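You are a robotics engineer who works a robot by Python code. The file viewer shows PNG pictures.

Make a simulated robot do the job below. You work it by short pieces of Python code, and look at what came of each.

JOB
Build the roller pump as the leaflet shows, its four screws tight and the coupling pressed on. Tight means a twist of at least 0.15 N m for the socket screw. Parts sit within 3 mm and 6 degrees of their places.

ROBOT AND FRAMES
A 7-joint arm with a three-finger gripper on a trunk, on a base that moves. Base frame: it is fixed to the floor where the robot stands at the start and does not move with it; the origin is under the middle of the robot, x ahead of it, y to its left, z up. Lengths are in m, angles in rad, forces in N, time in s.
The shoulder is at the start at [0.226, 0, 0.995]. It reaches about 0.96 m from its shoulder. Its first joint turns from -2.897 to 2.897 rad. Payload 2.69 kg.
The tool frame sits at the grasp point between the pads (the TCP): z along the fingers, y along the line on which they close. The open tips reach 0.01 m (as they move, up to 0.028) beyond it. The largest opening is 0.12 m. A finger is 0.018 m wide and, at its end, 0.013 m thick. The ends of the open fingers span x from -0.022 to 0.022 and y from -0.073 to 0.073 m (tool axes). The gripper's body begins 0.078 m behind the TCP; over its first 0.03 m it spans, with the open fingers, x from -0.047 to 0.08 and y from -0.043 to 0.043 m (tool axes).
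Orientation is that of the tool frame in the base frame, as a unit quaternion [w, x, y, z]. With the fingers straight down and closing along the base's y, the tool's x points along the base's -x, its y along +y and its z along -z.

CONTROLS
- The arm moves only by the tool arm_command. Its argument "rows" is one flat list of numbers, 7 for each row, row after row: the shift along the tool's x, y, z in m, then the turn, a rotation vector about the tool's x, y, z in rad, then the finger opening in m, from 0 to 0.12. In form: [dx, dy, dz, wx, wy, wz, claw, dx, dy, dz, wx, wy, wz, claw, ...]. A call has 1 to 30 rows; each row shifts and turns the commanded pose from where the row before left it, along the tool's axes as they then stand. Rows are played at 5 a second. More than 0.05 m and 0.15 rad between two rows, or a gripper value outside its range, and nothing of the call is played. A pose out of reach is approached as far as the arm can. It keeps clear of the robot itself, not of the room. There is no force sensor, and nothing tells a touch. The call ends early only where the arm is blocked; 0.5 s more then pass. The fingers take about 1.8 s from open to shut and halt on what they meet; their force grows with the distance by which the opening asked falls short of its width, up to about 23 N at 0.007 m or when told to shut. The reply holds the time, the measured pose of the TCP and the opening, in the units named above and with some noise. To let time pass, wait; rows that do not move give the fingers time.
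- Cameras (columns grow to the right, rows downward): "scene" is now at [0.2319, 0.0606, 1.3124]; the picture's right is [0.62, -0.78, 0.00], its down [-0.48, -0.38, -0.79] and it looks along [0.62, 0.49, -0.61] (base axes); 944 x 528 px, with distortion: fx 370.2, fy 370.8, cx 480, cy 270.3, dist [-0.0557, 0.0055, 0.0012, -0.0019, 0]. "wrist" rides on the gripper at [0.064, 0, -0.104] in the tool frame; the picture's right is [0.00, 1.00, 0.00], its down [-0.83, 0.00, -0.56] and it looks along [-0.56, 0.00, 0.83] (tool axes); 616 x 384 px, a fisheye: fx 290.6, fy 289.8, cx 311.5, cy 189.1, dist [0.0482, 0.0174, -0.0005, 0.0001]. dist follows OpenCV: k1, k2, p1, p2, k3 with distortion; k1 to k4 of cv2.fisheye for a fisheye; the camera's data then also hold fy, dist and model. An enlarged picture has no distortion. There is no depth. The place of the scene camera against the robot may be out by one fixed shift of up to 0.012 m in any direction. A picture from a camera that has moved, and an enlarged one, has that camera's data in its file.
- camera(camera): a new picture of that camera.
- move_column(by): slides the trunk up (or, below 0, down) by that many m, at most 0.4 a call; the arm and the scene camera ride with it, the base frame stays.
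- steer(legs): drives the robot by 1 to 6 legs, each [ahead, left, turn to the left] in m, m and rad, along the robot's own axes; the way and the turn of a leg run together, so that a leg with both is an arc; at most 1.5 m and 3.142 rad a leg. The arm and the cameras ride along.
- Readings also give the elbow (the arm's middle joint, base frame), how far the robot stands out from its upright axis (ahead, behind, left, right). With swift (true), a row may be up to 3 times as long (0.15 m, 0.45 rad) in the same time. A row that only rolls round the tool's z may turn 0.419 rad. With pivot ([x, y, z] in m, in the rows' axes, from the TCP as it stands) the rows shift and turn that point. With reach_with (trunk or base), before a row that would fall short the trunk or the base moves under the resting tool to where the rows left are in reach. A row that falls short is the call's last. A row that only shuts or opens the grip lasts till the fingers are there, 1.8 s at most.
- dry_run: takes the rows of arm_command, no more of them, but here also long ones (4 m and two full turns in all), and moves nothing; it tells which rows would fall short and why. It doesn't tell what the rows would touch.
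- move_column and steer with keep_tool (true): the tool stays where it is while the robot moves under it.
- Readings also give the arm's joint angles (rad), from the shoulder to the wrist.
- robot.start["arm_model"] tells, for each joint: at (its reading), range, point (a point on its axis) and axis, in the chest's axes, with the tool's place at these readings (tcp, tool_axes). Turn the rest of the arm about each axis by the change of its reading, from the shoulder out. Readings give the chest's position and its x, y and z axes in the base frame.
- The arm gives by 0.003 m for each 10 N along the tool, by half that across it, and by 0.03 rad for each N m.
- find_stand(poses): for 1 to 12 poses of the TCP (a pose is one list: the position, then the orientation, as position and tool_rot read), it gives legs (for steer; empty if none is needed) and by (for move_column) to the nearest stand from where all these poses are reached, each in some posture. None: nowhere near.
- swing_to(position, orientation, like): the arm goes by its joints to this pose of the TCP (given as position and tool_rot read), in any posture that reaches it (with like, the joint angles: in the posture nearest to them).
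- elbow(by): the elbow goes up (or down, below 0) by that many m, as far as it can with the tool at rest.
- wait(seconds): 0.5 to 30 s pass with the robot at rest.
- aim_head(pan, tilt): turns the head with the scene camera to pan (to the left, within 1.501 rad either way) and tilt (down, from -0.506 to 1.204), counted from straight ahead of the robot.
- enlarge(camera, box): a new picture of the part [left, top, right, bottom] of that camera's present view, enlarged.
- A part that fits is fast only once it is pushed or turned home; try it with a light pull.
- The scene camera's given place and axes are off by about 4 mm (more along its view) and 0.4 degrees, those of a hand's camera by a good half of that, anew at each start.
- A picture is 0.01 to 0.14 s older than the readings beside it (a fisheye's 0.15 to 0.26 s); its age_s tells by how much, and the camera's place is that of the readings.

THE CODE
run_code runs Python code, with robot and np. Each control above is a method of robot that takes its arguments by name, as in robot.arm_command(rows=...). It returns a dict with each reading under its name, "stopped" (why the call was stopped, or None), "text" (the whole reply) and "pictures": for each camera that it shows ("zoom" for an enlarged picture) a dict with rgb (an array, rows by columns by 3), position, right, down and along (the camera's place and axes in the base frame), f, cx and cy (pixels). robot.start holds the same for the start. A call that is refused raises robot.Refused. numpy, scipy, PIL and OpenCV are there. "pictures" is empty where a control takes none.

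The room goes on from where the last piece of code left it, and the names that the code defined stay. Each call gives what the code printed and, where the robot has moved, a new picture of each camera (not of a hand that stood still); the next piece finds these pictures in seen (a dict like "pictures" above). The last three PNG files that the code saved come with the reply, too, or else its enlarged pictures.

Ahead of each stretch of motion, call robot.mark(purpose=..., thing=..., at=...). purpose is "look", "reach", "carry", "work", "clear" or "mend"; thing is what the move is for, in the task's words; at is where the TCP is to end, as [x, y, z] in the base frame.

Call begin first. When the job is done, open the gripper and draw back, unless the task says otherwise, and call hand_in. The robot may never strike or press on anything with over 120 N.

Request:
begin()

```text
The code runs in /workdir/runs/start0.
t: 0.0
position: [0.652, -0.059, 1.0995]
tool_rot: [0.0, 0.001, 1.0, 0.001]
grip_width: 0.12
joint angles: [-0.792, 2.019, 1.058, 1.616, 1.047, 2.007, 2.08]
elbow: [0.47, 0.2048, 1.1659]
trunk travel left (down, up): [-0.572, 0.041]
robot x, y, heading: [0.0018, 0.0005, -0.005]
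stands out: [0.702, 0.306, 0.306, 0.306]
chest position: [0.1269, -0.0001, 0.9963]
chest axes: [[1.0, 0.0, 0.0], [0.0, 1.0, 0.0], [0.0, 0.0, 1.0]]
head pan, tilt: [0.674, 0.654]
at 0 s; pictures: scene, wrist
```

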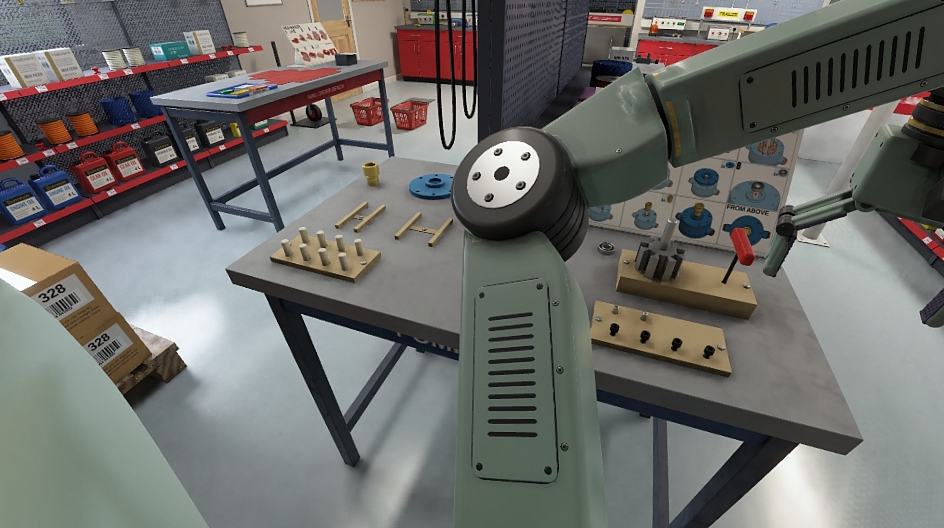

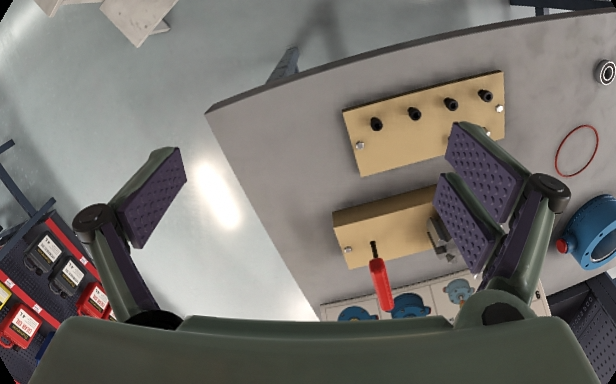

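```python
import json
print(robot.start.keys())
print(robot.start['arm_model'])
for k,v in robot.start['pictures'].items():
    print(k,{a:b for a,b in v.items() if a!='rgb'})
r=robot.enlarge(camera='scene',box=[580,120,820,280])
print({a:b for a,b in r['pictures']['zoom'].items() if a!='rgb'}, r['pictures']['zoom']['rgb'].shape)
r=robot.enlarge(camera='scene',box=[250,150,490,300])
r=robot.enlarge(camera='scene',box=[570,210,810,380])
```

```text
dict_keys(['stopped', 'text', 't', 'position', 'tool_rot', 'grip_width', 'joint angles', 'elbow', 'trunk travel left (down, up)', 'robot x, y, heading', 'stands out', 'chest position', 'chest axes', 'head pan, tilt', 'pictures', 'arm_model'])
{'at': [-0.7929, 2.02004, 1.05802, 1.616, 1.04702, 2.00643, 2.08043], 'range': [[-2.86234, 2.86234], [-1.15192, 2.16421], [-2.56563, 2.56563], [0.03491, 2.56563], [-2.86234, 2.86234], [-2.00713, 2.00713], [-3.00197, 3.00197]], 'point': [[0.1, 0.0, 0.1], [0.1, 0.0, 0.0], [0.1683, 0.0693, 0.0469], [0.3442, 0.2041, 0.1719], [0.4182, 0.1343, 0.2365], [0.5264, -0.0595, 0.3398], [0.5264, -0.0595, 0.2698]], 'axis': [[0.0, 0.0, -1.0], [0.7124, -0.7018, 0.0], [0.6322, 0.6417, 0.4343], [0.6151, -0.0747, -0.7849], [0.4422, -0.7916, 0.4218], [0.8729, 0.4878, 0.0004], [0.0002, 0.0003, -1.0]], 'slides': [False, False, False, False, False, False, False], 'tcp': [0.5265, -0.0594, 0.1044], 'tool_axes': [[-1.0, 0.0001, -0.0002], [0.0001, 1.0, 0.0003], [0.0002, 0.0003, -1.0]]}
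scene {'position': array([0.2319, 0.0606, 1.3124]), 'right': array([ 0.6234, -0.7819,  0.    ]), 'down': array([-0.4759, -0.3794, -0.7934]), 'along': array([ 0.6204,  0.4946, -0.6086]), 'f': 370.2, 'cx': 480.0, 'cy': 270.3, 'fy': 370.8, 'dist': array([-0.0557,  0.0055,  0.0012, -0.0019,  0.    ]), 'model': 'radial', 'age_s': 0.041}
wrist {'position': array([ 0.588 , -0.0603,  1.204 ]), 'right': array([-4.2e-03,  1.0e+00, -6.0e-04]), 'down': array([0.8308, 0.0039, 0.5565]), 'along': array([ 0.5565,  0.0019, -0.8308]), 'f': 290.6, 'cx': 311.5, 'cy': 189.1, 'fy': 289.8, 'dist': array([ 0.0482,  0.0174, -0.0005,  0.0001]), 'model': 'fisheye', 'age_s': 0.204}
{'position': array([0.2319, 0.0606, 1.3124]), 'right': array([ 0.6234, -0.7819,  0.    ]), 'down': array([-0.4759, -0.3794, -0.7934]), 'along': array([ 0.6204,  0.4946, -0.6086]), 'f': 1137.4, 'cx': -240.6, 'cy': 493.0, 'age_s': 0.041} (523, 944, 3)
at 0 s; pictures: 002_zoom.png, 003_zoom.png, 004_zoom.png
```

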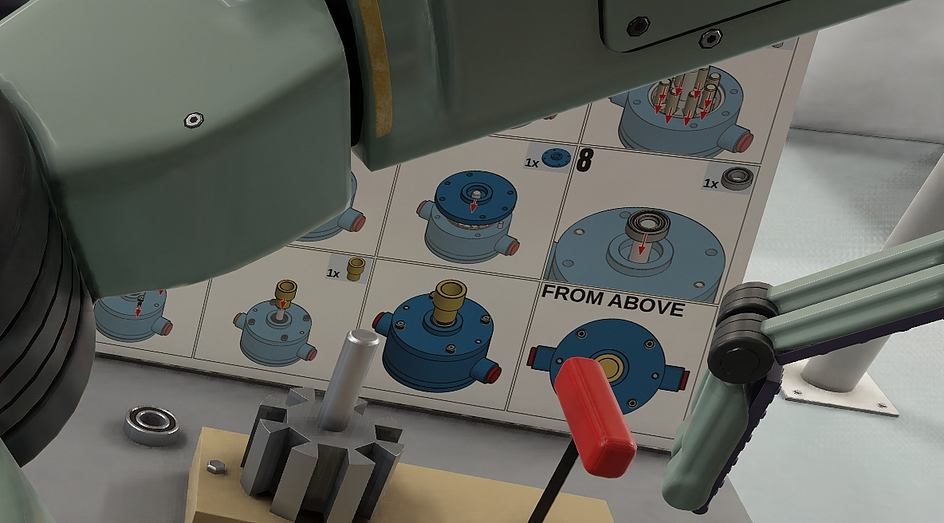

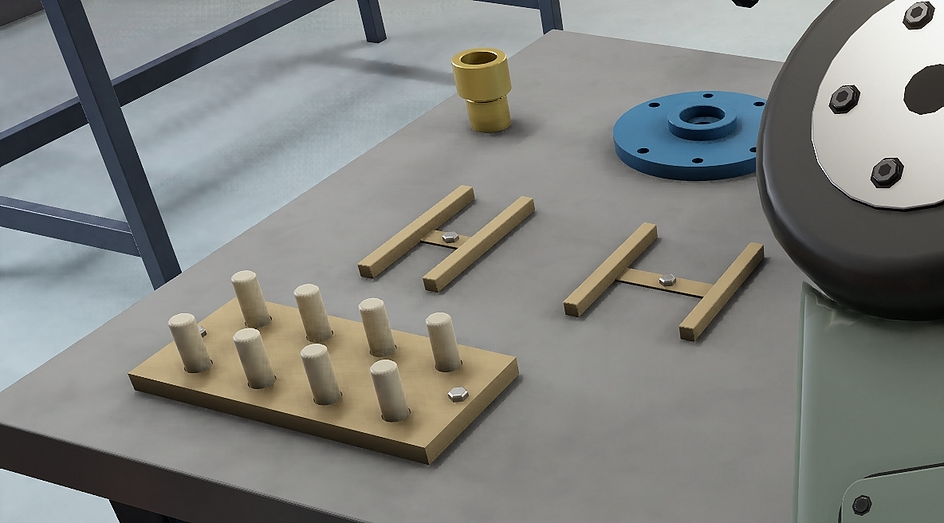

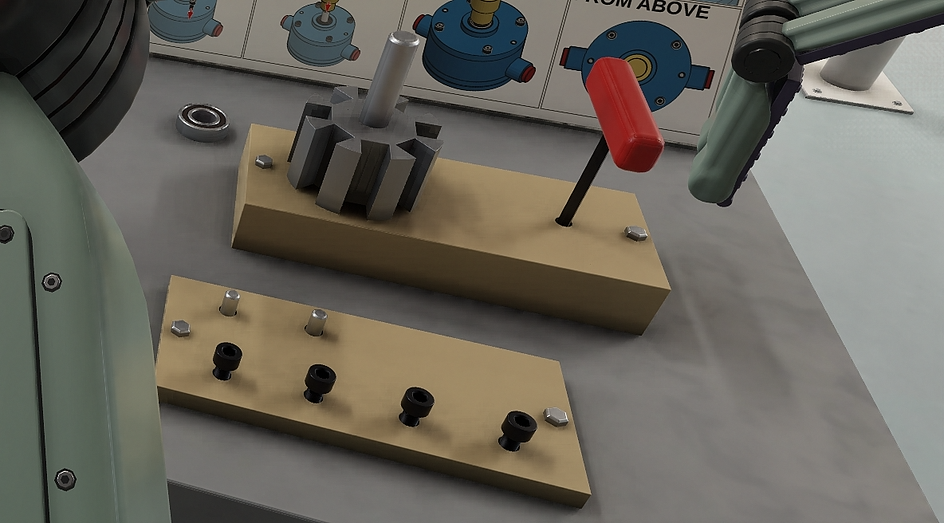

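```python
import cv2, time
from PIL import Image
from scipy.spatial.transform import Rotation as Rot
from scipy.optimize import least_squares
np.set_printoptions(precision=4,suppress=True,linewidth=160)
def camR(p): return np.array([p['right'],p['down'],p['along']]).T
def Kmat(p): return np.array([[p['f'],0,p['cx']],[0,p.get('fy',p['f']),p['cy']],[0,0,1.]])
def rays(p,uv):
    uv=np.atleast_2d(np.array(uv,float))
    m=p.get('model')
    if m=='fisheye':
        x=(uv[:,0]-p['cx'])/p['f']; y=(uv[:,1]-p['cy'])/p['fy']; td=np.hypot(x,y); th=td.copy(); k=p['dist']
        for i in range(30): th=td/(1+k[0]*th**2+k[1]*th**4+k[2]*th**6+k[3]*th**8)
        d=np.c_[np.sin(th)*x/np.maximum(td,1e-9),np.sin(th)*y/np.maximum(td,1e-9),np.cos(th)]
    elif m=='radial':
        n=cv2.undistortPointsIter(uv.reshape(-1,1,2),Kmat(p),np.array(p['dist']),None,None,(3,50,1e-9)).reshape(-1,2); d=np.c_[n,np.ones(len(n))]
    else:
        d=np.c_[(uv[:,0]-p['cx'])/p['f'],(uv[:,1]-p['cy'])/p.get('fy',p['f']),np.ones(len(uv))]
    d=d@camR(p).T
    return d/np.linalg.norm(d,axis=1)[:,None]
def proj(p,P):
    P=np.atleast_2d(np.array(P,float)); c=(P-p['position'])@camR(p); m=p.get('model')
    if m=='fisheye':
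        r=np.hypot(c[:,0],c[:,1]); th=np.arctan2(r,c[:,2]); k=p['dist']; td=th*(1+k[0]*th**2+k[1]*th**4+k[2]*th**6+k[3]*th**8)
        return np.c_[p['cx']+p['f']*td*c[:,0]/r,p['cy']+p['fy']*td*c[:,1]/r]
    if m=='radial':
        return cv2.projectPoints(c,np.zeros(3),np.zeros(3),Kmat(p),np.array(p['dist']))[0].reshape(-1,2)
    return np.c_[p['cx']+p['f']*c[:,0]/c[:,2],p['cy']+p.get('fy',p['f'])*c[:,1]/c[:,2]]
def onz(p,uv,z):
    d=rays(p,uv); t=(z-p['position'][2])/d[:,2]; return p['position']+d*t[:,None]
def tri(obs):
    A=np.zeros((3,3));b=np.zeros(3);L=[]
    for p,uv in obs:
        d=rays(p,uv)[0]; M=np.eye(3)-np.outer(d,d); A+=M; b+=M@p['position']; L.append((M,p['position']))
    X=np.linalg.solve(A,b); return X,[round(float(np.linalg.norm(M@(X-o))),4) for M,o in L]
S0=robot.start['pictures']['scene']; W0=robot.start['pictures']['wrist']
for name,a,b in [('screw R',(709,350),(376,125)),('screw2',(677,342),(414,115)),('screw3',(645,334),(451,105)),('screw4',(614,326),(485,96)),('table corner',(862,439),(205,113)),('bolt',(722,347),(360,145))]:
    print(name,tri([(S0,a),(W0,b)]))
r=robot.enlarge(camera='wrist',box=[456,30,616,290])
r=robot.enlarge(camera='wrist',box=[300,200,560,340])
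```

```text
screw R (array([0.7036, 0.0137, 0.9055]), [0.0027, 0.0027])
screw2 (array([0.6899, 0.0558, 0.9057]), [0.0026, 0.0026])
screw3 (array([0.6753, 0.0988, 0.9059]), [0.0031, 0.0031])
screw4 (array([0.6612, 0.1416, 0.9057]), [0.004, 0.004])
table corner (array([ 0.6927, -0.1819,  0.8889]), [0.0024, 0.0024])
bolt (array([ 0.7321, -0.0013,  0.8973]), [0.002, 0.002])
at 0 s; pictures: 005_zoom.png, 006_zoom.png
```

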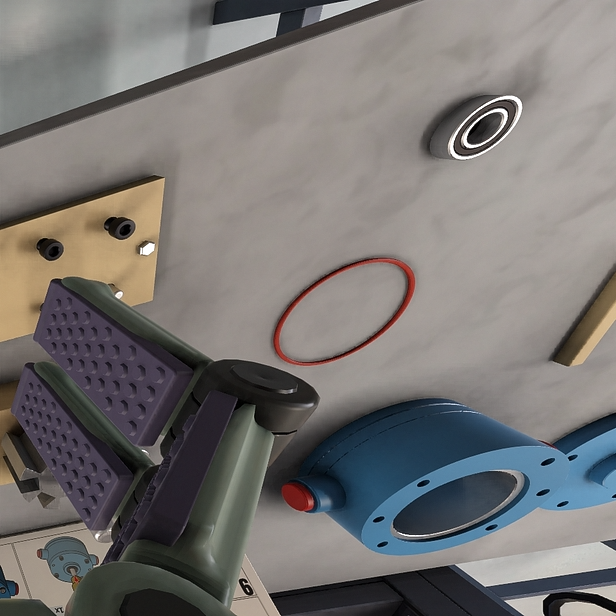

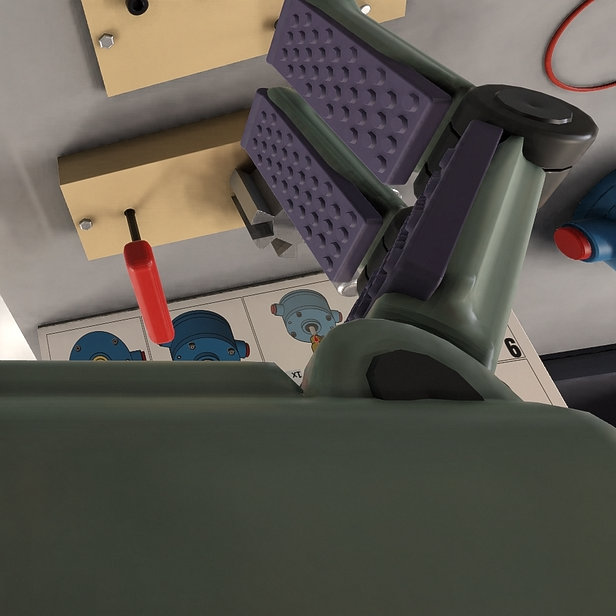

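```python
for n,uv in [('FL corner',(226,268)),('FR',(862,439)),('BL',(393,157)),('coupling',(372,183)),('cover',(431,190)),('roller rack',(325,268)),('bearing A',(606,249)),('rotor',(658,280)),('key',(724,295)),('H1',(360,219)),('H2',(424,231)),('leafR',(765,256))]:
    print(n,onz(S0,uv,0.88)[0])
for n,uv in [('bearingB',(606,73)),('oring',(577,151)),('housing',(590,225))]:
    print(n,onz(W0,uv,0.88)[0])
AM=robot.start['arm_model']
q0=np.array(AM['at']); PT=np.array(AM['point']); AX=np.array(AM['axis']); AX/=np.linalg.norm(AX,axis=1)[:,None]; RNG=np.array(AM['range'])
def fk(q):
    R=np.eye(3); t=np.zeros(3); pts=[]
    for i in range(7):
        pts.append(R@PT[i]+t)
        Ri=Rot.from_rotvec(AX[i]*(q[i]-q0[i])).as_matrix()
        t=t+R@(PT[i]-Ri@PT[i]); R=R@Ri
    return R@np.array(AM['tcp'])+t, R@np.array(AM['tool_axes']).T, np.array(pts)
print(fk(q0))
print(fk(np.zeros(7)))
print(robot.start['text'])
```

```text
FL corner [0.3655 0.8105 0.88  ]
FR [ 0.7021 -0.1843  0.88  ]
BL [0.9678 1.0068 0.88  ]
coupling [0.7981 0.8983 0.88  ]
cover [0.8676 0.7357 0.88  ]
roller rack [0.4902 0.6531 0.88  ]
bearing A [0.8946 0.2513 0.88  ]
rotor [0.8587 0.1311 0.88  ]
key [0.8918 0.0204 0.88  ]
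H1 [0.6517 0.7571 0.88  ]
H2 [0.7073 0.5993 0.88  ]
leafR [ 1.0865 -0.0263  0.88  ]
bearingB [0.6027 0.3606 0.88  ]
oring [0.7305 0.3592 0.88  ]
housing [0.891 0.51  0.88 ]
(array([ 0.5265, -0.0594,  0.1044]), array([[-1.    ,  0.0001,  0.0002],
       [ 0.0001,  1.    ,  0.0003],
       [-0.0002,  0.0003, -1.    ]]), array([[ 0.1   ,  0.    ,  0.1   ],
       [ 0.1   ,  0.    ,  0.    ],
       [ 0.1683,  0.0693,  0.0469],
       [ 0.3442,  0.2041,  0.1719],
       [ 0.4182,  0.1343,  0.2365],
       [ 0.5264, -0.0595,  0.3398],
       [ 0.5264, -0.0595,  0.2698]]))
(array([ 0.0999,  0.0001, -0.9554]), array([[-1.    ,  0.    , -0.    ],
       [ 0.    ,  1.    ,  0.0001],
       [ 0.    ,  0.0001, -1.    ]]), array([[ 0.1   ,  0.    ,  0.1   ],
       [ 0.1   ,  0.    ,  0.    ],
       [ 0.1   , -0.    , -0.108 ],
       [ 0.1352, -0.    , -0.36  ],
       [ 0.0999, -0.0001, -0.4752],
       [ 0.0999, -0.    , -0.72  ],
       [ 0.0999,  0.    , -0.79  ]]))
t: 0.0
position: [0.652, -0.059, 1.0995]
tool_rot: [0.0, 0.001, 1.0, 0.001]
grip_width: 0.12
joint angles: [-0.792, 2.019, 1.058, 1.616, 1.047, 2.007, 2.08]
elbow: [0.47, 0.2048, 1.1659]
trunk travel left (down, up): [-0.572, 0.041]
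robot x, y, heading: [0.0018, 0.0005, -0.005]
stands out: [0.702, 0.306, 0.306, 0.306]
chest position: [0.1269, -0.0001, 0.9963]
chest axes: [[1.0, 0.0, 0.0], [0.0, 1.0, 0.0], [0.0, 0.0, 1.0]]
head pan, tilt: [0.674, 0.654]
at 0 s; pictures: none, as the robot has not moved
```

```python
for i in range(6):
    r=robot.camera(camera='wrist')
    p=r['pictures']['wrist']
    print({k:v for k,v in r.items() if k not in('pictures','text')})
    print(p['position'],p['right'],p['along'])
print(r['text'])
r=robot.camera(camera='scene');print(r['text'], r['pictures']['scene']['position'])
r=robot.enlarge(camera='scene',box=[200,230,560,528])
r=robot.enlarge(camera='scene',box=[560,330,900,528])
```

```text
{'stopped': None, 'taken': ''}
[ 0.588  -0.0603  1.204 ] [-0.0042  1.     -0.0006] [ 0.5565  0.0019 -0.8308]
{'stopped': None, 'taken': ''}
[ 0.588  -0.0603  1.204 ] [-0.0042  1.     -0.0006] [ 0.5565  0.0019 -0.8308]
{'stopped': None, 'taken': ''}
[ 0.588  -0.0603  1.204 ] [-0.0042  1.     -0.0006] [ 0.5565  0.0019 -0.8308]
{'stopped': None, 'taken': ''}
[ 0.588  -0.0603  1.204 ] [-0.0042  1.     -0.0006] [ 0.5565  0.0019 -0.8308]
{'stopped': None, 'taken': ''}
[ 0.588  -0.0603  1.204 ] [-0.0042  1.     -0.0006] [ 0.5565  0.0019 -0.8308]
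{'stopped': None, 'taken': ''}
[ 0.588  -0.0603  1.204 ] [-0.0042  1.     -0.0006] [ 0.5565  0.0019 -0.8308]
taken
taken [0.2319 0.0606 1.3124]
at 0 s; pictures: 014_zoom.png, 015_zoom.png
```

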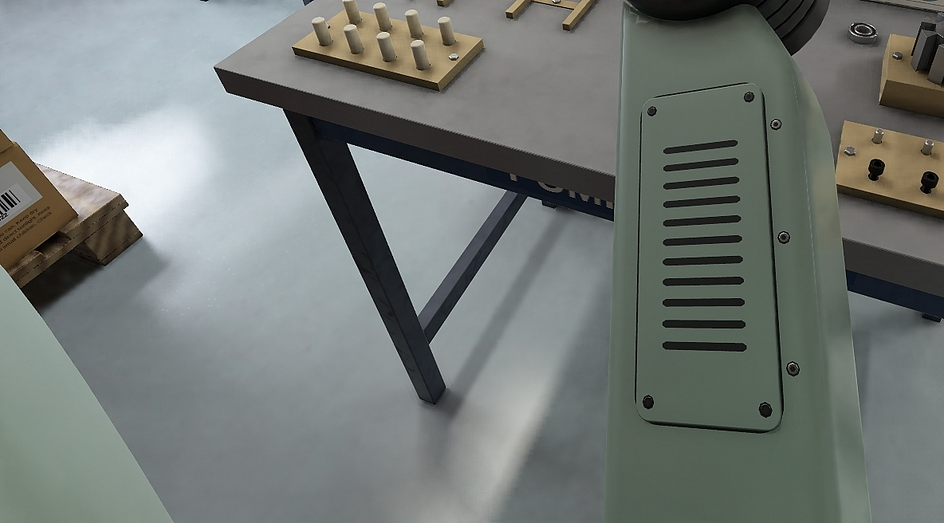

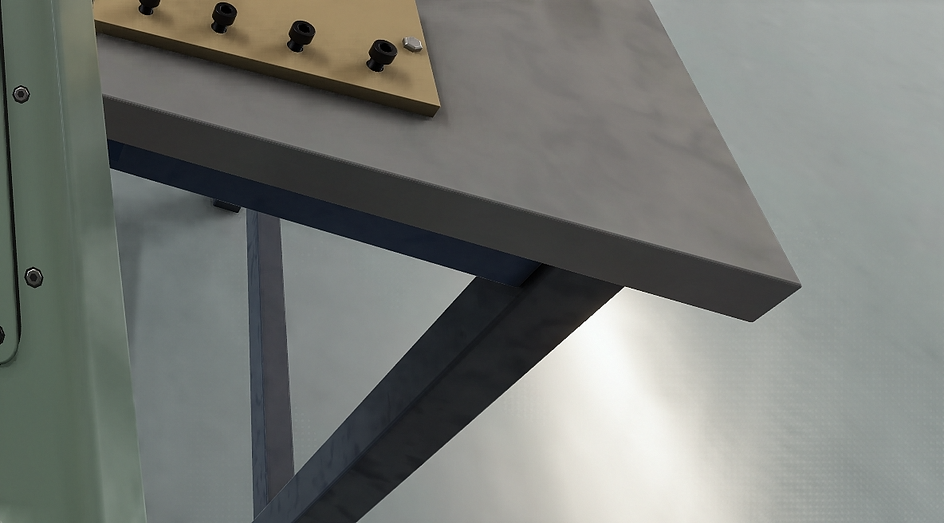

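```python
th=0.326
U=np.array([np.cos(th),np.sin(th),0]); V=np.array([-np.sin(th),np.cos(th),0]); Z=np.array([0,0,1.]); B0=np.array([0.534,0.313,0])
def uv(P): P=np.array(P); return np.array([(P-B0)@U,(P-B0)@V,P[...,2]]).T
def W(u,v,z): return B0+u*U+v*V+z*Z
def leg(dx,dy,t):
    if abs(t)<1e-6: return [dx,dy,0]
    M=np.array([[np.sin(t),-(1-np.cos(t))],[1-np.cos(t),np.sin(t)]])/t
    a=np.linalg.solve(M,[dx,dy]); return [float(a[0]),float(a[1]),float(t)]
st=W(-0.40,0.08,0); print(st)
at=st+0.652*U-0.059*V+1.1*Z
robot.mark(purpose='reach',thing='bearing',at=at.tolist())
r=robot.steer(legs=[leg(st[0],st[1],th)]); print(r['text'])
r=robot.aim_head(pan=-0.2,tilt=0.62); print(r['text'])
```

```text
[0.1294 0.2607 0.    ]
t: 2.7
position: [0.767, 0.4168, 1.1003]
tool_rot: [0.0, -0.161, 0.987, 0.0]
grip_width: 0.12
joint angles: [-0.792, 2.019, 1.058, 1.616, 1.047, 2.007, 2.08]
elbow: [0.5094, 0.6075, 1.1679]
trunk travel left (down, up): [-0.572, 0.041]
robot x, y, heading: [0.1321, 0.2646, 0.325]
stands out: [0.702, 0.306, 0.306, 0.306]
chest position: [0.2488, 0.3037, 0.9962]
chest axes: [[0.948, 0.3182, -0.0002], [-0.3182, 0.948, -0.0002], [0.0002, 0.0002, 1.0]]
head pan, tilt: [0.674, 0.654]
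t: 4.3
position: [0.7669, 0.417, 1.1005]
tool_rot: [0.001, -0.161, 0.987, 0.0]
grip_width: 0.12
joint angles: [-0.792, 2.019, 1.058, 1.616, 1.047, 2.007, 2.08]
elbow: [0.5094, 0.6075, 1.1679]
trunk travel left (down, up): [-0.572, 0.041]
robot x, y, heading: [0.1322, 0.2649, 0.325]
stands out: [0.702, 0.306, 0.306, 0.306]
chest position: [0.2488, 0.3038, 0.9962]
chest axes: [[0.948, 0.3183, 0.0], [-0.3183, 0.948, 0.0], [0.0, 0.0, 1.0]]
head pan, tilt: [-0.201, 0.621]
at 4 s; pictures: scene, wrist
```

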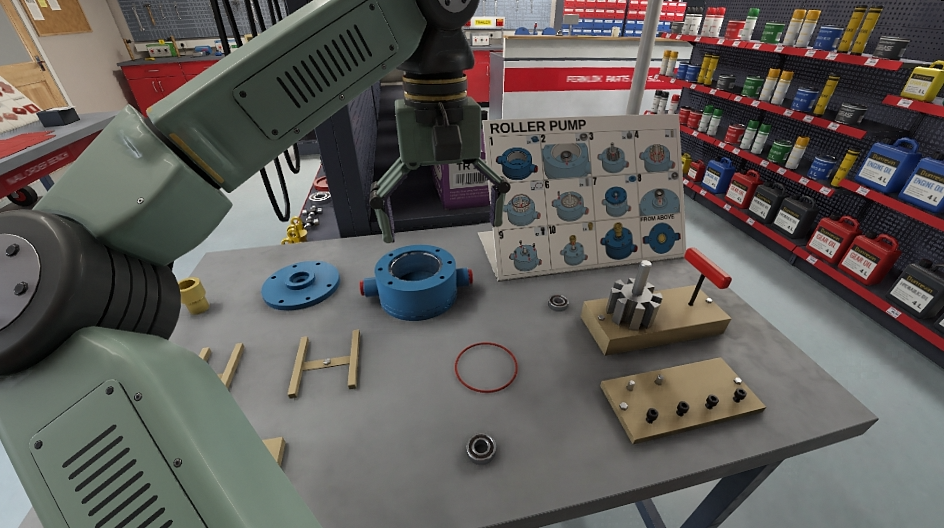

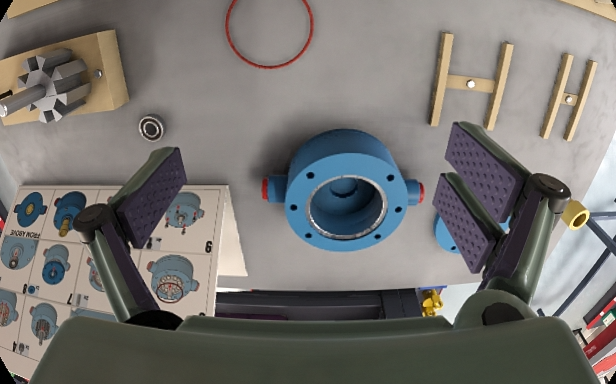

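```python
S1=seen['scene']; W1=seen['wrist']
r=robot.enlarge(camera='scene',box=[480,112,690,200])
r=robot.enlarge(camera='scene',box=[485,170,690,282])
r=robot.enlarge(camera='scene',box=[485,125,600,190])
```

```text
at 4 s; pictures: 019_zoom.png, 020_zoom.png, 021_zoom.png
```

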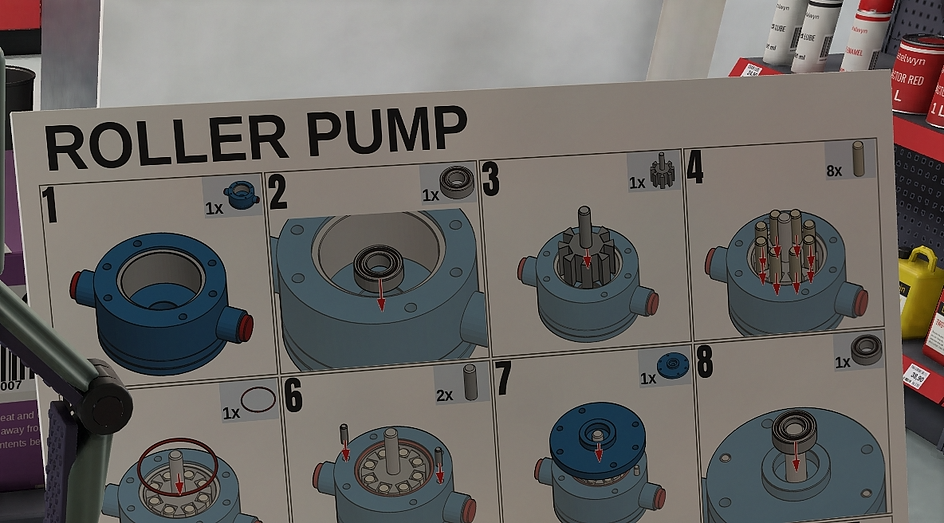

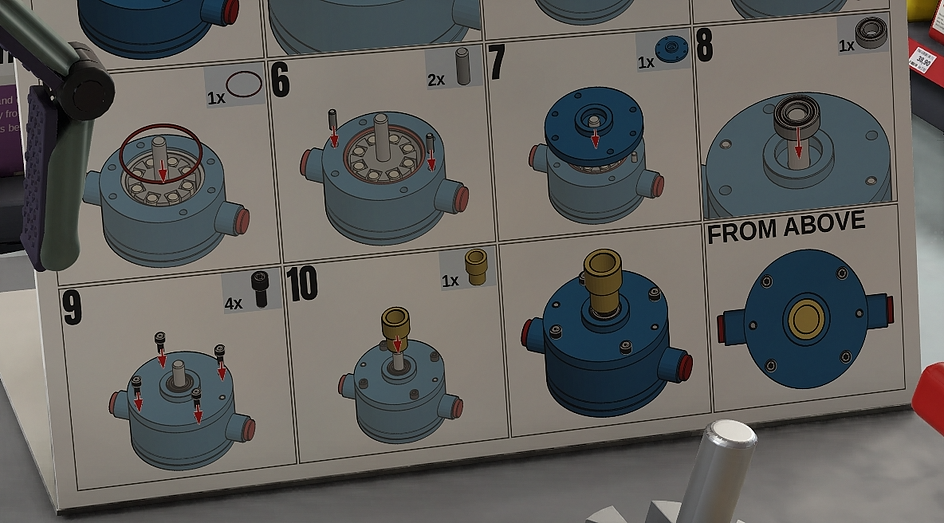

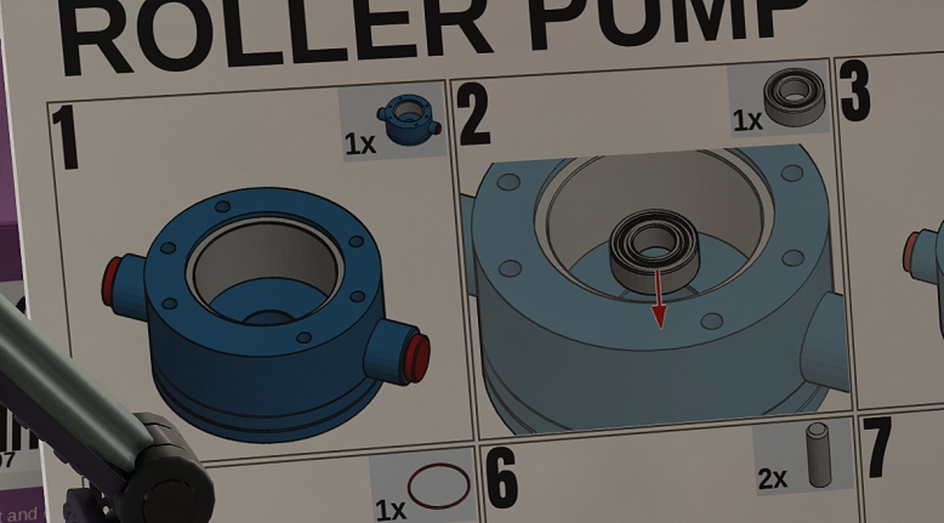

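```python
def zoom(cam,box):
    return robot.enlarge(camera=cam,box=[int(b) for b in box])['pictures']['zoom']
Zs1h=zoom('scene',[340,236,500,326]); Zw1h=zoom('wrist',[255,115,435,265]); Zw1h2=zoom('wrist',[290,150,405,255])
for p in (Zs1h,Zw1h,Zw1h2): print({a:b for a,b in p.items() if a!='rgb'},p['rgb'].shape)
```

```text
{'position': array([0.3756, 0.3268, 1.3157]), 'right': array([ 0.1233, -0.9924,  0.    ]), 'down': array([-0.577 , -0.0717, -0.8136]), 'along': array([ 0.8074,  0.1003, -0.5814]), 'f': 2138.4, 'cx': 821.0, 'cy': 199.5, 'age_s': 0.042} (523, 944, 3)
{'position': array([0.7067, 0.3953, 1.2024]), 'right': array([-0.3225,  0.9466,  0.    ]), 'down': array([0.7863, 0.2679, 0.5567]), 'along': array([ 0.5269,  0.1796, -0.8307]), 'f': 936.6, 'cx': 187.7, 'cy': 304.5, 'age_s': 0.205} (616, 616, 3)
{'position': array([0.7067, 0.3953, 1.2024]), 'right': array([-0.3225,  0.9466,  0.    ]), 'down': array([0.7863, 0.2679, 0.5567]), 'along': array([ 0.5269,  0.1796, -0.8307]), 'f': 1497.1, 'cx': 112.2, 'cy': 234.6, 'age_s': 0.205} (616, 616, 3)
at 4 s; pictures: 022_zoom.png, 023_zoom.png, 024_zoom.png
```

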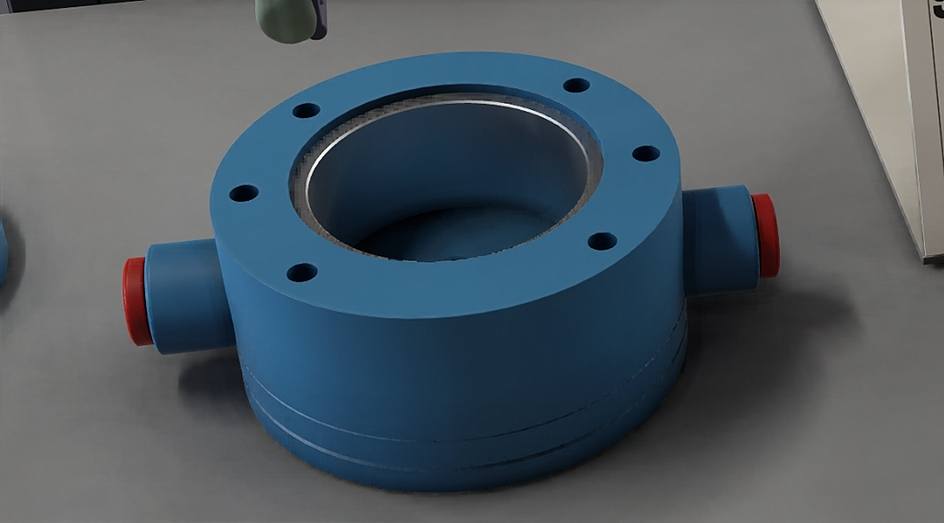

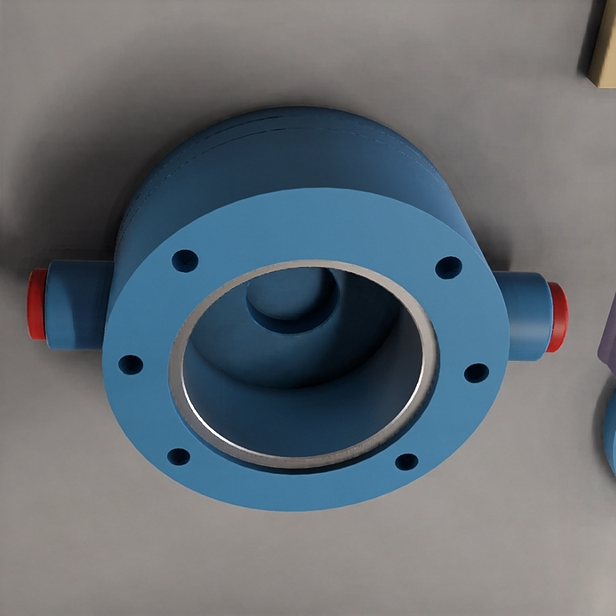

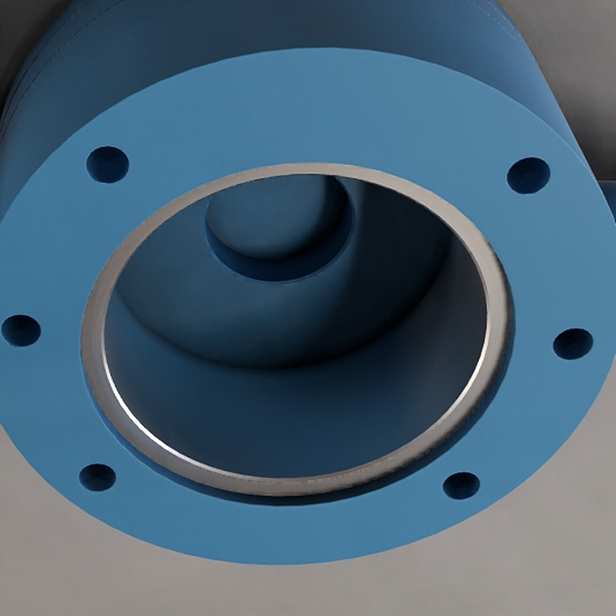

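```python
Zs1b=zoom('scene',[400,400,560,490]); Zs1a=zoom('scene',[530,255,690,345]); Zw1a=zoom('wrist',[100,80,200,180])
Zs1o=zoom('scene',[406,322,566,412]);
```

```text
at 4 s; pictures: 026_zoom.png, 027_zoom.png, 028_zoom.png
```

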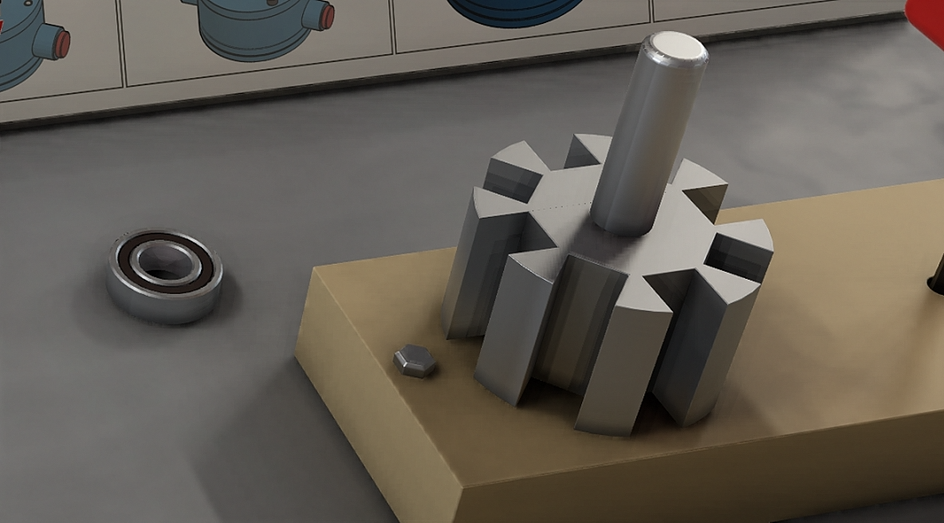

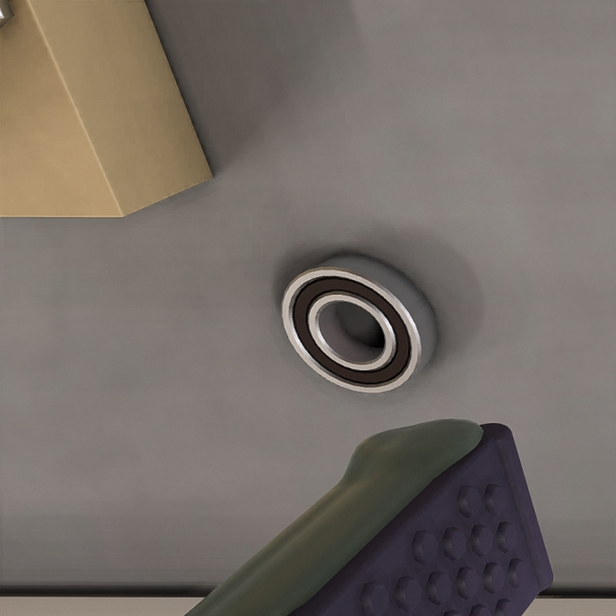

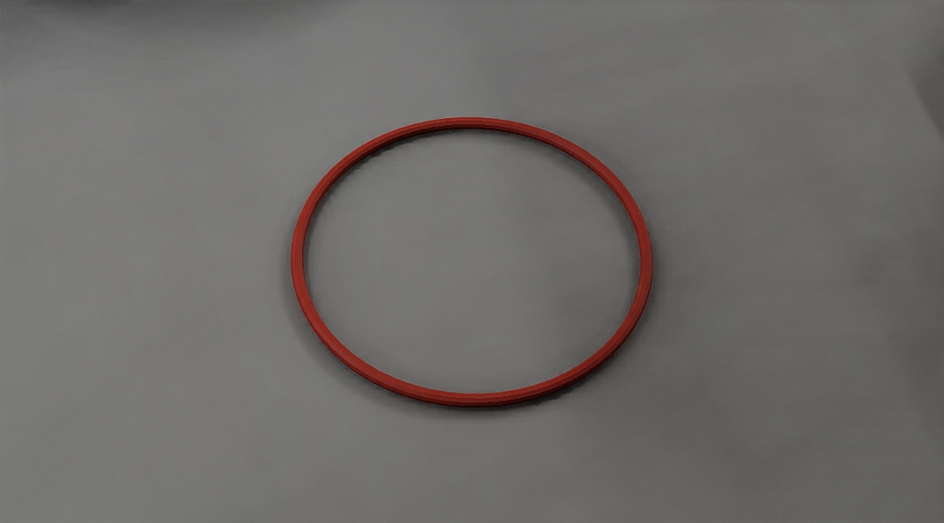

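```python
def qR(q): return Rot.from_quat([q[1],q[2],q[3],q[0]]).as_matrix()
def Rq(R): x=Rot.from_matrix(R).as_quat(); return [float(x[3]),float(x[0]),float(x[1]),float(x[2])]
def fkw(r):
    p,R,pts=fk(np.array(r['joint angles'])); C=np.array(r['chest axes']).T
    C=Rot.from_matrix(C).as_matrix()
    return np.array(r['chest position'])+C@p, C@R
for i in range(5):
    r=robot.wait(seconds=0.5)
    w=robot.camera(camera='wrist')['pictures']['wrist']
    p,R=fkw(r)
    print(r['t'],r['position'],r['tool_rot'],r['joint angles'],r['chest position'],r['chest axes'][0],r['grip_width'])
    print('   fk',p,'cam in tool',R.T@(w['position']-p),R.T@w['right'],R.T@w['along'])
```

```text
4.8 [0.7669, 0.417, 1.1005] [0.001, -0.161, 0.987, 0.0] [-0.792, 2.019, 1.058, 1.616, 1.047, 2.007, 2.08] [0.2488, 0.3038, 0.9962] [0.948, 0.3183, 0.0] 0.12
   fk [0.7668 0.4149 1.1003] cam in tool [ 0.0633  0.0006 -0.102 ] [0.005 1.    0.   ] [-0.5573  0.0028  0.8302]
5.3 [0.7669, 0.417, 1.1005] [0.001, -0.161, 0.987, 0.0] [-0.792, 2.019, 1.058, 1.616, 1.047, 2.007, 2.08] [0.2488, 0.3038, 0.9962] [0.948, 0.3183, 0.0] 0.12
   fk [0.7668 0.4149 1.1003] cam in tool [ 0.0633  0.0006 -0.102 ] [0.005 1.    0.   ] [-0.5573  0.0028  0.8302]
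5.8 [0.7669, 0.417, 1.1005] [0.001, -0.161, 0.987, 0.0] [-0.792, 2.019, 1.058, 1.616, 1.047, 2.007, 2.08] [0.2488, 0.3038, 0.9962] [0.948, 0.3183, 0.0] 0.12
   fk [0.7668 0.4149 1.1003] cam in tool [ 0.0633  0.0006 -0.102 ] [0.005 1.    0.   ] [-0.5573  0.0028  0.8302]
6.4 [0.7669, 0.417, 1.1005] [0.001, -0.161, 0.987, 0.0] [-0.792, 2.019, 1.058, 1.616, 1.047, 2.007, 2.08] [0.2488, 0.3038, 0.9962] [0.948, 0.3183, 0.0] 0.12
   fk [0.7668 0.4149 1.1003] cam in tool [ 0.0633  0.0006 -0.102 ] [0.0051 1.     0.    ] [-0.5574  0.0029  0.8302]
6.9 [0.7669, 0.417, 1.1005] [0.001, -0.161, 0.987, 0.0] [-0.792, 2.019, 1.058, 1.616, 1.047, 2.007, 2.08] [0.2488, 0.3038, 0.9962] [0.948, 0.3183, 0.0] 0.12
   fk [0.7668 0.4149 1.1003] cam in tool [ 0.0633  0.0006 -0.102 ] [0.005 1.    0.   ] [-0.5573  0.0028  0.8302]
at 7 s; pictures: scene, wrist
```

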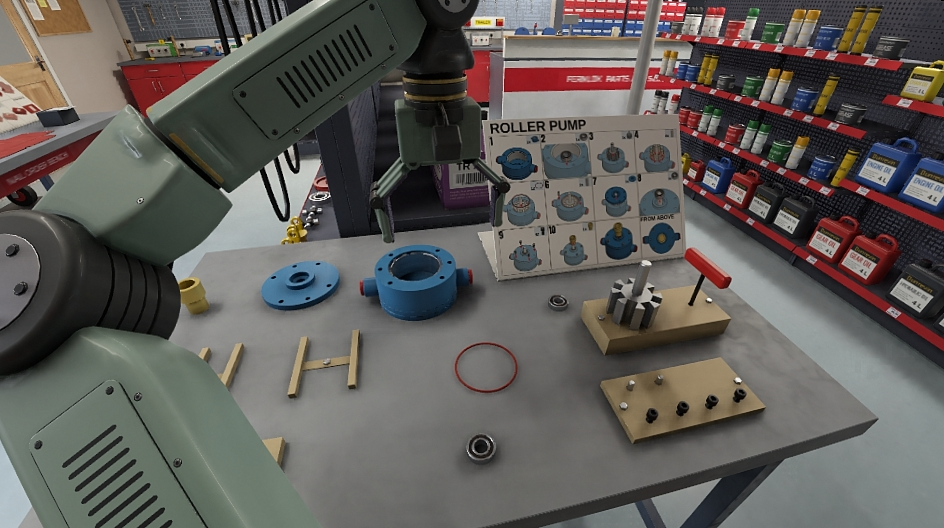

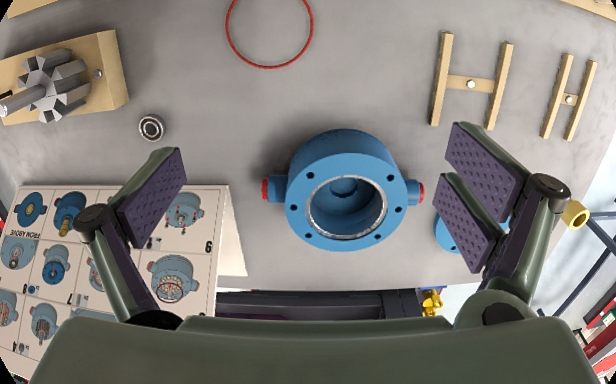

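```python
import os
print(sorted(os.listdir('.')))
im=Image.open('005_zoom.png'); print(im.info)
```

```text
['.link', '.mark', '.new', '.shown', 'now.json', 'pics', 'printed.txt']
Traceback (most recent call last):
  File "code10", line 4, in <module>
    im=Image.open('005_zoom.png'); print(im.info)
FileNotFoundError: [Errno 2] No such file or directory: '005_zoom.png'
at 7 s; pictures: none, as the robot has not moved
```

```python
print(sorted(os.listdir('pics')))
im=Image.open('pics/005_zoom.png'); print(im.info)
```

```text
['000_scene.json', '000_scene.png', '000_wrist.json', '000_wrist.png', '001_scene.json', '001_scene.png', '001_wrist.json', '001_wrist.png', '002_zoom.json', '002_zoom.png', '003_zoom.json', '003_zoom.png', '004_zoom.json', '004_zoom.png', '005_zoom.json', '005_zoom.png', '006_zoom.json', '006_zoom.png', '007_wrist.json', '007_wrist.png', '008_wrist.json', '008_wrist.png', '009_wrist.json', '009_wrist.png', '010_wrist.json', '010_wrist.png', '011_wrist.json', '011_wrist.png', '012_wrist.json', '012_wrist.png', '013_scene.json', '013_scene.png', '014_zoom.json', '014_zoom.png', '015_zoom.json', '015_zoom.png', '018_scene.json', '018_scene.png', '018_wrist.json', '018_wrist.png', '019_zoom.json', '019_zoom.png', '020_zoom.json', '020_zoom.png', '021_zoom.json', '021_zoom.png', '022_zoom.json', '022_zoom.png', '023_zoom.json', '023_zoom.png', '024_zoom.json', '024_zoom.png', '025_zoom.json', '025_zoom.png', '026_zoom.json', '026_zoom.png', '027_zoom.json', '027_zoom.png', '028_zoom.json', '028_zoom.png', '030_wrist.json', '030_wrist.png', '032_wrist.json', '032_wrist.png', '034_wrist.json', '034_wrist.png', '036_wrist.json', '036_wrist.png', '038_wrist.json', '038_wrist.png', '039_scene.json', '039_scene.png', '039_wrist.json', '039_wrist.png']
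{}
at 7 s; pictures: none, as the robot has not moved
```

```python
def load(name):
    d=json.load(open('pics/'+name+'.json')); 
    p={k:(np.array(v) if isinstance(v,list) else v) for k,v in d.items()}
    p['rgb']=np.array(Image.open('pics/'+name+'.png').convert('RGB')); return p
Zw0h=load('005_zoom'); print({a:b for a,b in Zw0h.items() if a!='rgb'})
from scipy.ndimage import map_coordinates, gaussian_filter
def blob(p,c,rad=22,dark=True):
    g=p['rgb'].astype(float).sum(2); x0,y0=int(c[0]),int(c[1])
    sub=g[y0-rad:y0+rad+1,x0-rad:x0+rad+1]; bg=np.percentile(sub,75); fg=np.percentile(sub,3)
    m=(sub<bg-0.35*(bg-fg)).astype(np.uint8); n,l=cv2.connectedComponents(m); k=l[rad,rad]
    ys,xs=np.nonzero(l==k); return np.array([xs.mean()+x0-rad,ys.mean()+y0-rad]),len(xs)
hw1=[(184.5,261),(130,365),(178.5,457),(406.5,462),(476.5,373),(449,267.5)]
hs1=[(602,241),(646,153),(576,85),(306,110),(244,193),(302,272)]
hw0=[(423,483),(378,519),(383,545),(491,527),(543,492),(548,462)]
for a,b,c in zip(hw1,hs1,hw0):
    a=blob(Zw1h,a)[0]; b=blob(Zs1h,b)[0]; c=blob(Zw0h,c,8)[0]
    X,e=tri([(Zw1h,a),(Zw0h,c)]); Y,e2=tri([(Zw1h,a),(Zs1h,b)])
    print(uv(X),e,uv(Y),e2)
```

```text
{'position': array([ 0.588 , -0.0603,  1.204 ]), 'right': array([-0.0042,  1.    , -0.0006]), 'down': array([0.8308, 0.0039, 0.5565]), 'along': array([ 0.5565,  0.0019, -0.8308]), 'f': 432.6, 'cx': -178.6, 'cy': 388.0, 'age_s': 0.204}
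[0.3445 0.022  0.947 ] [0.0002, 0.0002] [0.3391 0.0246 0.9563] [0.0026, 0.0026]
[0.3864 0.0033 0.9468] [0.0003, 0.0003] [0.3776 0.0069 0.9583] [0.0026, 0.0026]
[0.4291 0.0196 0.9468] [0.0004, 0.0004] [0.4187 0.0227 0.9582] [0.0029, 0.0029]
[0.4309 0.1039 0.9472] [0.0002, 0.0002] [0.4288 0.1058 0.9517] [0.0033, 0.0033]
[0.3891 0.1225 0.9474] [0.0002, 0.0002] [0.388  0.1243 0.9513] [0.0032, 0.0032]
[0.3464 0.1062 0.9475] [0.0001, 0.0001] [0.3449 0.1077 0.9524] [0.0031, 0.0031]
at 7 s; pictures: none, as the robot has not moved
```

```python
from PIL import ImageDraw
def circ(c,r,a,n=None):
    a=np.asarray(a)
    e1,e2=U,V
    if n is not None:
        n=np.array(n,float)/np.linalg.norm(n); e1=U-n*(U@n); e1/=np.linalg.norm(e1); e2=np.cross(n,e1)
    return np.array(c)+r*(np.cos(a)[:,None]*e1+np.sin(a)[:,None]*e2)
def edges(p,P,P2,w=5,sign=0,thr=3,sig=0.8,chan=None):
    # P model points, P2 slightly outward points; returns found pixel and normal
    im=p['rgb'].astype(float)
    if chan is not None: im=(im@np.array(chan,float))[...,None]
    im=gaussian_filter(im,(sig,sig,0))
    a=proj(p,P); t=np.gradient(a,axis=0); n=np.c_[t[:,1],-t[:,0]]; n/=np.linalg.norm(n,axis=1)[:,None]
    o=proj(p,P2)-a; n*=np.sign((n*o).sum(1))[:,None]
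    s=np.arange(-w,w+.01,0.25); pts=a[:,None,:]+n[:,None,:]*s[None,:,None]
    v=np.stack([map_coordinates(im[...,k],[pts[...,1],pts[...,0]],order=3,mode='nearest') for k in range(im.shape[2])],-1)
    g=np.gradient(v,0.25,axis=1)
    m=np.linalg.norm(g,axis=2) if sign==0 else sign*g.sum(2)/np.sqrt(im.shape[2])
    k=m.argmax(1); ok=(k>0)&(k<len(s)-1)&(m.max(1)>thr)&(a[:,0]>2)&(a[:,1]>2)&(a[:,0]<im.shape[1]-3)&(a[:,1]<im.shape[0]-3)
    kk=np.clip(k,1,len(s)-2); i=np.arange(len(a)); y0,y1,y2=m[i,kk-1],m[i,kk],m[i,kk+1]
    off=s[kk]+0.25*0.5*(y0-y2)/np.where(np.abs(y0-2*y1+y2)>1e-9,y0-2*y1+y2,-1e-9)
    return a+n*off[:,None],n,ok
def fitc(ps,c,r,free='xyr',arcs=None,ws=(6,3,2),sign=0,thr=3,chan=None,n=None,N=120,verbose=True):
    if isinstance(ps,dict): ps=[ps]; arcs=[arcs]
    if arcs is None: arcs=[None]*len(ps)
    x=np.r_[c,r]; idx=['xyzr'.index(k) for k in free]
    for w in ws:
        obs=[]
        for p,arc in zip(ps,arcs):
            for a0,a1 in (arc or [(0,360)]):
                a=np.radians(np.linspace(a0,a1,max(8,int(N*abs(a1-a0)/360))))
                q,nn,ok=edges(p,circ(x[:3],x[3],a,n),circ(x[:3],x[3]*1.02,a,n),w,sign,thr,chan=chan)
                obs.append((p,a[ok],q[ok],nn[ok]))
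        def res(v):
            y=x.copy(); y[idx]=v
            return np.concatenate([((proj(p,circ(y[:3],y[3],a,n))-q)*nn).sum(1) for p,a,q,nn in obs if len(a)])
        s=least_squares(res,x[idx],loss='soft_l1' if w>3 else 'cauchy',f_scale=0.5,x_scale=1e-3); x[idx]=s.x
    e=res(s.x)
    if verbose: print('uvz',np.round(uv(x[:3]),5),'r %.5f'%x[3],'n',len(e),'med %.2f'%np.median(np.abs(e)),'inl %.2f'%np.mean(np.abs(e)<0.8))
    return x[:3],x[3]
def overlay(p,curves,name,scale=1,crop=None,pts=None):
    im=Image.fromarray(p['rgb']); ox=oy=0
    if crop: im=im.crop(crop); ox,oy=crop[:2]
    im=im.resize((int(im.width*scale),int(im.height*scale)),Image.BICUBIC); d=ImageDraw.Draw(im)
    cols=['lime','yellow','red','cyan','magenta','orange','white']
    for i,C in enumerate(curves):
        a=(proj(p,C)-[ox,oy]+0.5)*scale-0.5
        for x,y in a: d.ellipse([x-0.7,y-0.7,x+0.7,y+0.7],fill=cols[i%7])
    im.save(name)
A=np.radians(np.arange(0,360,4))
def c3(p,pix,z):
    P=onz(p,pix,z); M=np.c_[2*P[:,:2],np.ones(len(P))]; s=np.linalg.lstsq(M,(P[:,:2]**2).sum(1),rcond=None)[0]
    return np.array([s[0],s[1],z]),np.sqrt(s[2]+s[0]**2+s[1]**2)
ZH=0.947
HC,HR=fitc(Zw1h,W(0.3877,0.063,ZH),0.07,ws=(10,4,2))
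c,r_=c3(Zw1h2,[(80,350),(290,506),(515,325),(150,465)],ZH); GC,GR=fitc(Zw1h2,c,r_,arcs=[(-100,100)])
c,r_=c3(Zw1h2,[(104,340),(290,478),(487,320),(300,175)],ZH-0.003); BC,BR=fitc(Zw1h2,c,r_)
for z in (0.90,0.905,0.91):
    print(z,[ (uv(c),r_) for c,r_ in (c3(Zw1h2,[(125,320),(200,360),(280,370),(400,330),(445,268)],z),c3(Zw1h2,[(206,225),(235,272),(280,282),(335,258),(355,210)],z))])
for z in (0.89,0.895,0.90):
    c,r_=c3(Zw1h2,[(210,222),(235,249),(275,258),(320,245),(348,205)],z); print(z,uv(c),r_)
overlay(Zw1h2,[circ(HC,HR,A),circ(GC,GR,A),circ(BC,BR,A)],'a.png',1.5)
```

```text
uvz [0.3876 0.063  0.947 ] r 0.06938 n 118 med 0.12 inl 0.97
uvz [0.3905 0.063  0.947 ] r 0.04677 n 66 med 0.12 inl 0.98
uvz [0.3897 0.0628 0.944 ] r 0.04156 n 119 med 0.17 inl 0.92
0.9 [(array([0.3898, 0.0623, 0.9   ]), np.float64(0.04546791142333152)), (array([0.3887, 0.0637, 0.9   ]), np.float64(0.017993221201111482))]
0.905 [(array([0.3865, 0.0617, 0.905 ]), np.float64(0.04471612717359525)), (array([0.3854, 0.0631, 0.905 ]), np.float64(0.017695714236788524))]
0.91 [(array([0.3832, 0.061 , 0.91  ]), np.float64(0.043964342923879865)), (array([0.3821, 0.0624, 0.91  ]), np.float64(0.017398207272490238))]
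0.89 [0.3888 0.064  0.89  ] 0.01771164829523434
0.895 [0.3856 0.0634 0.895 ] 0.017428171209855882
0.9 [0.3824 0.0627 0.9   ] 0.017144694124473826
at 7 s; pictures: a.png
```

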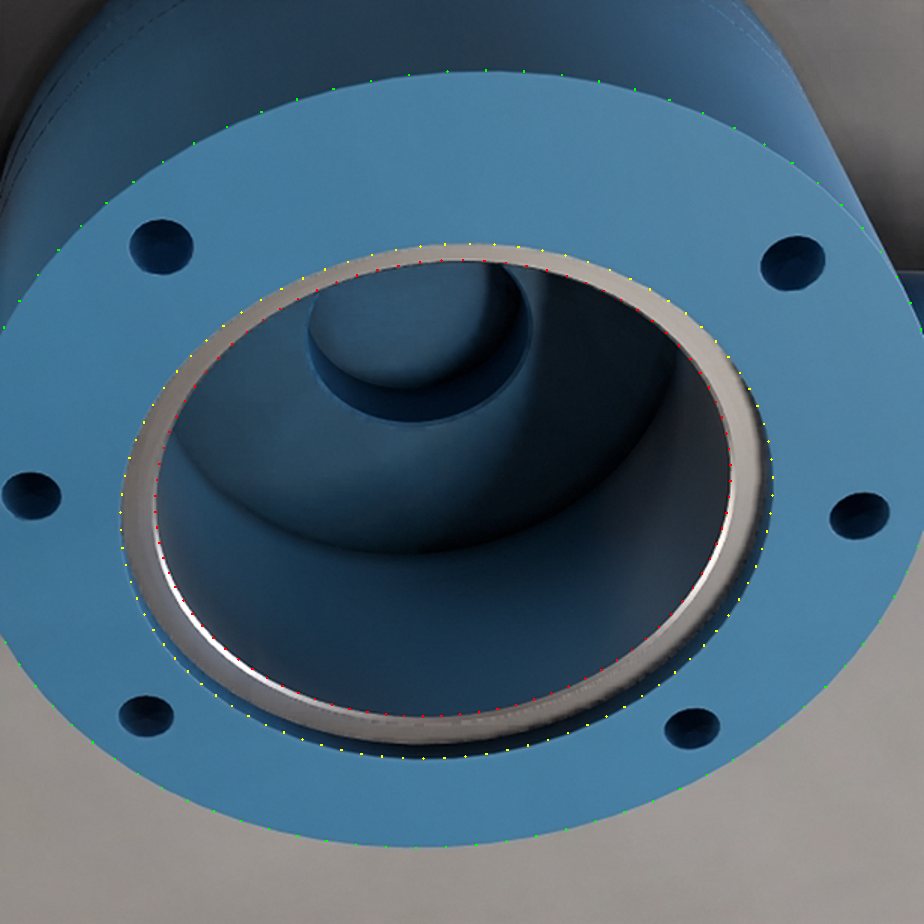

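```python
Zs1g=zoom('scene',[330,130,560,255]); Zw1R=zoom('wrist',[420,110,600,290]); Zw1L=zoom('wrist',[60,125,220,285])
```

```text
at 7 s; pictures: 040_zoom.png, 041_zoom.png, 042_zoom.png
```

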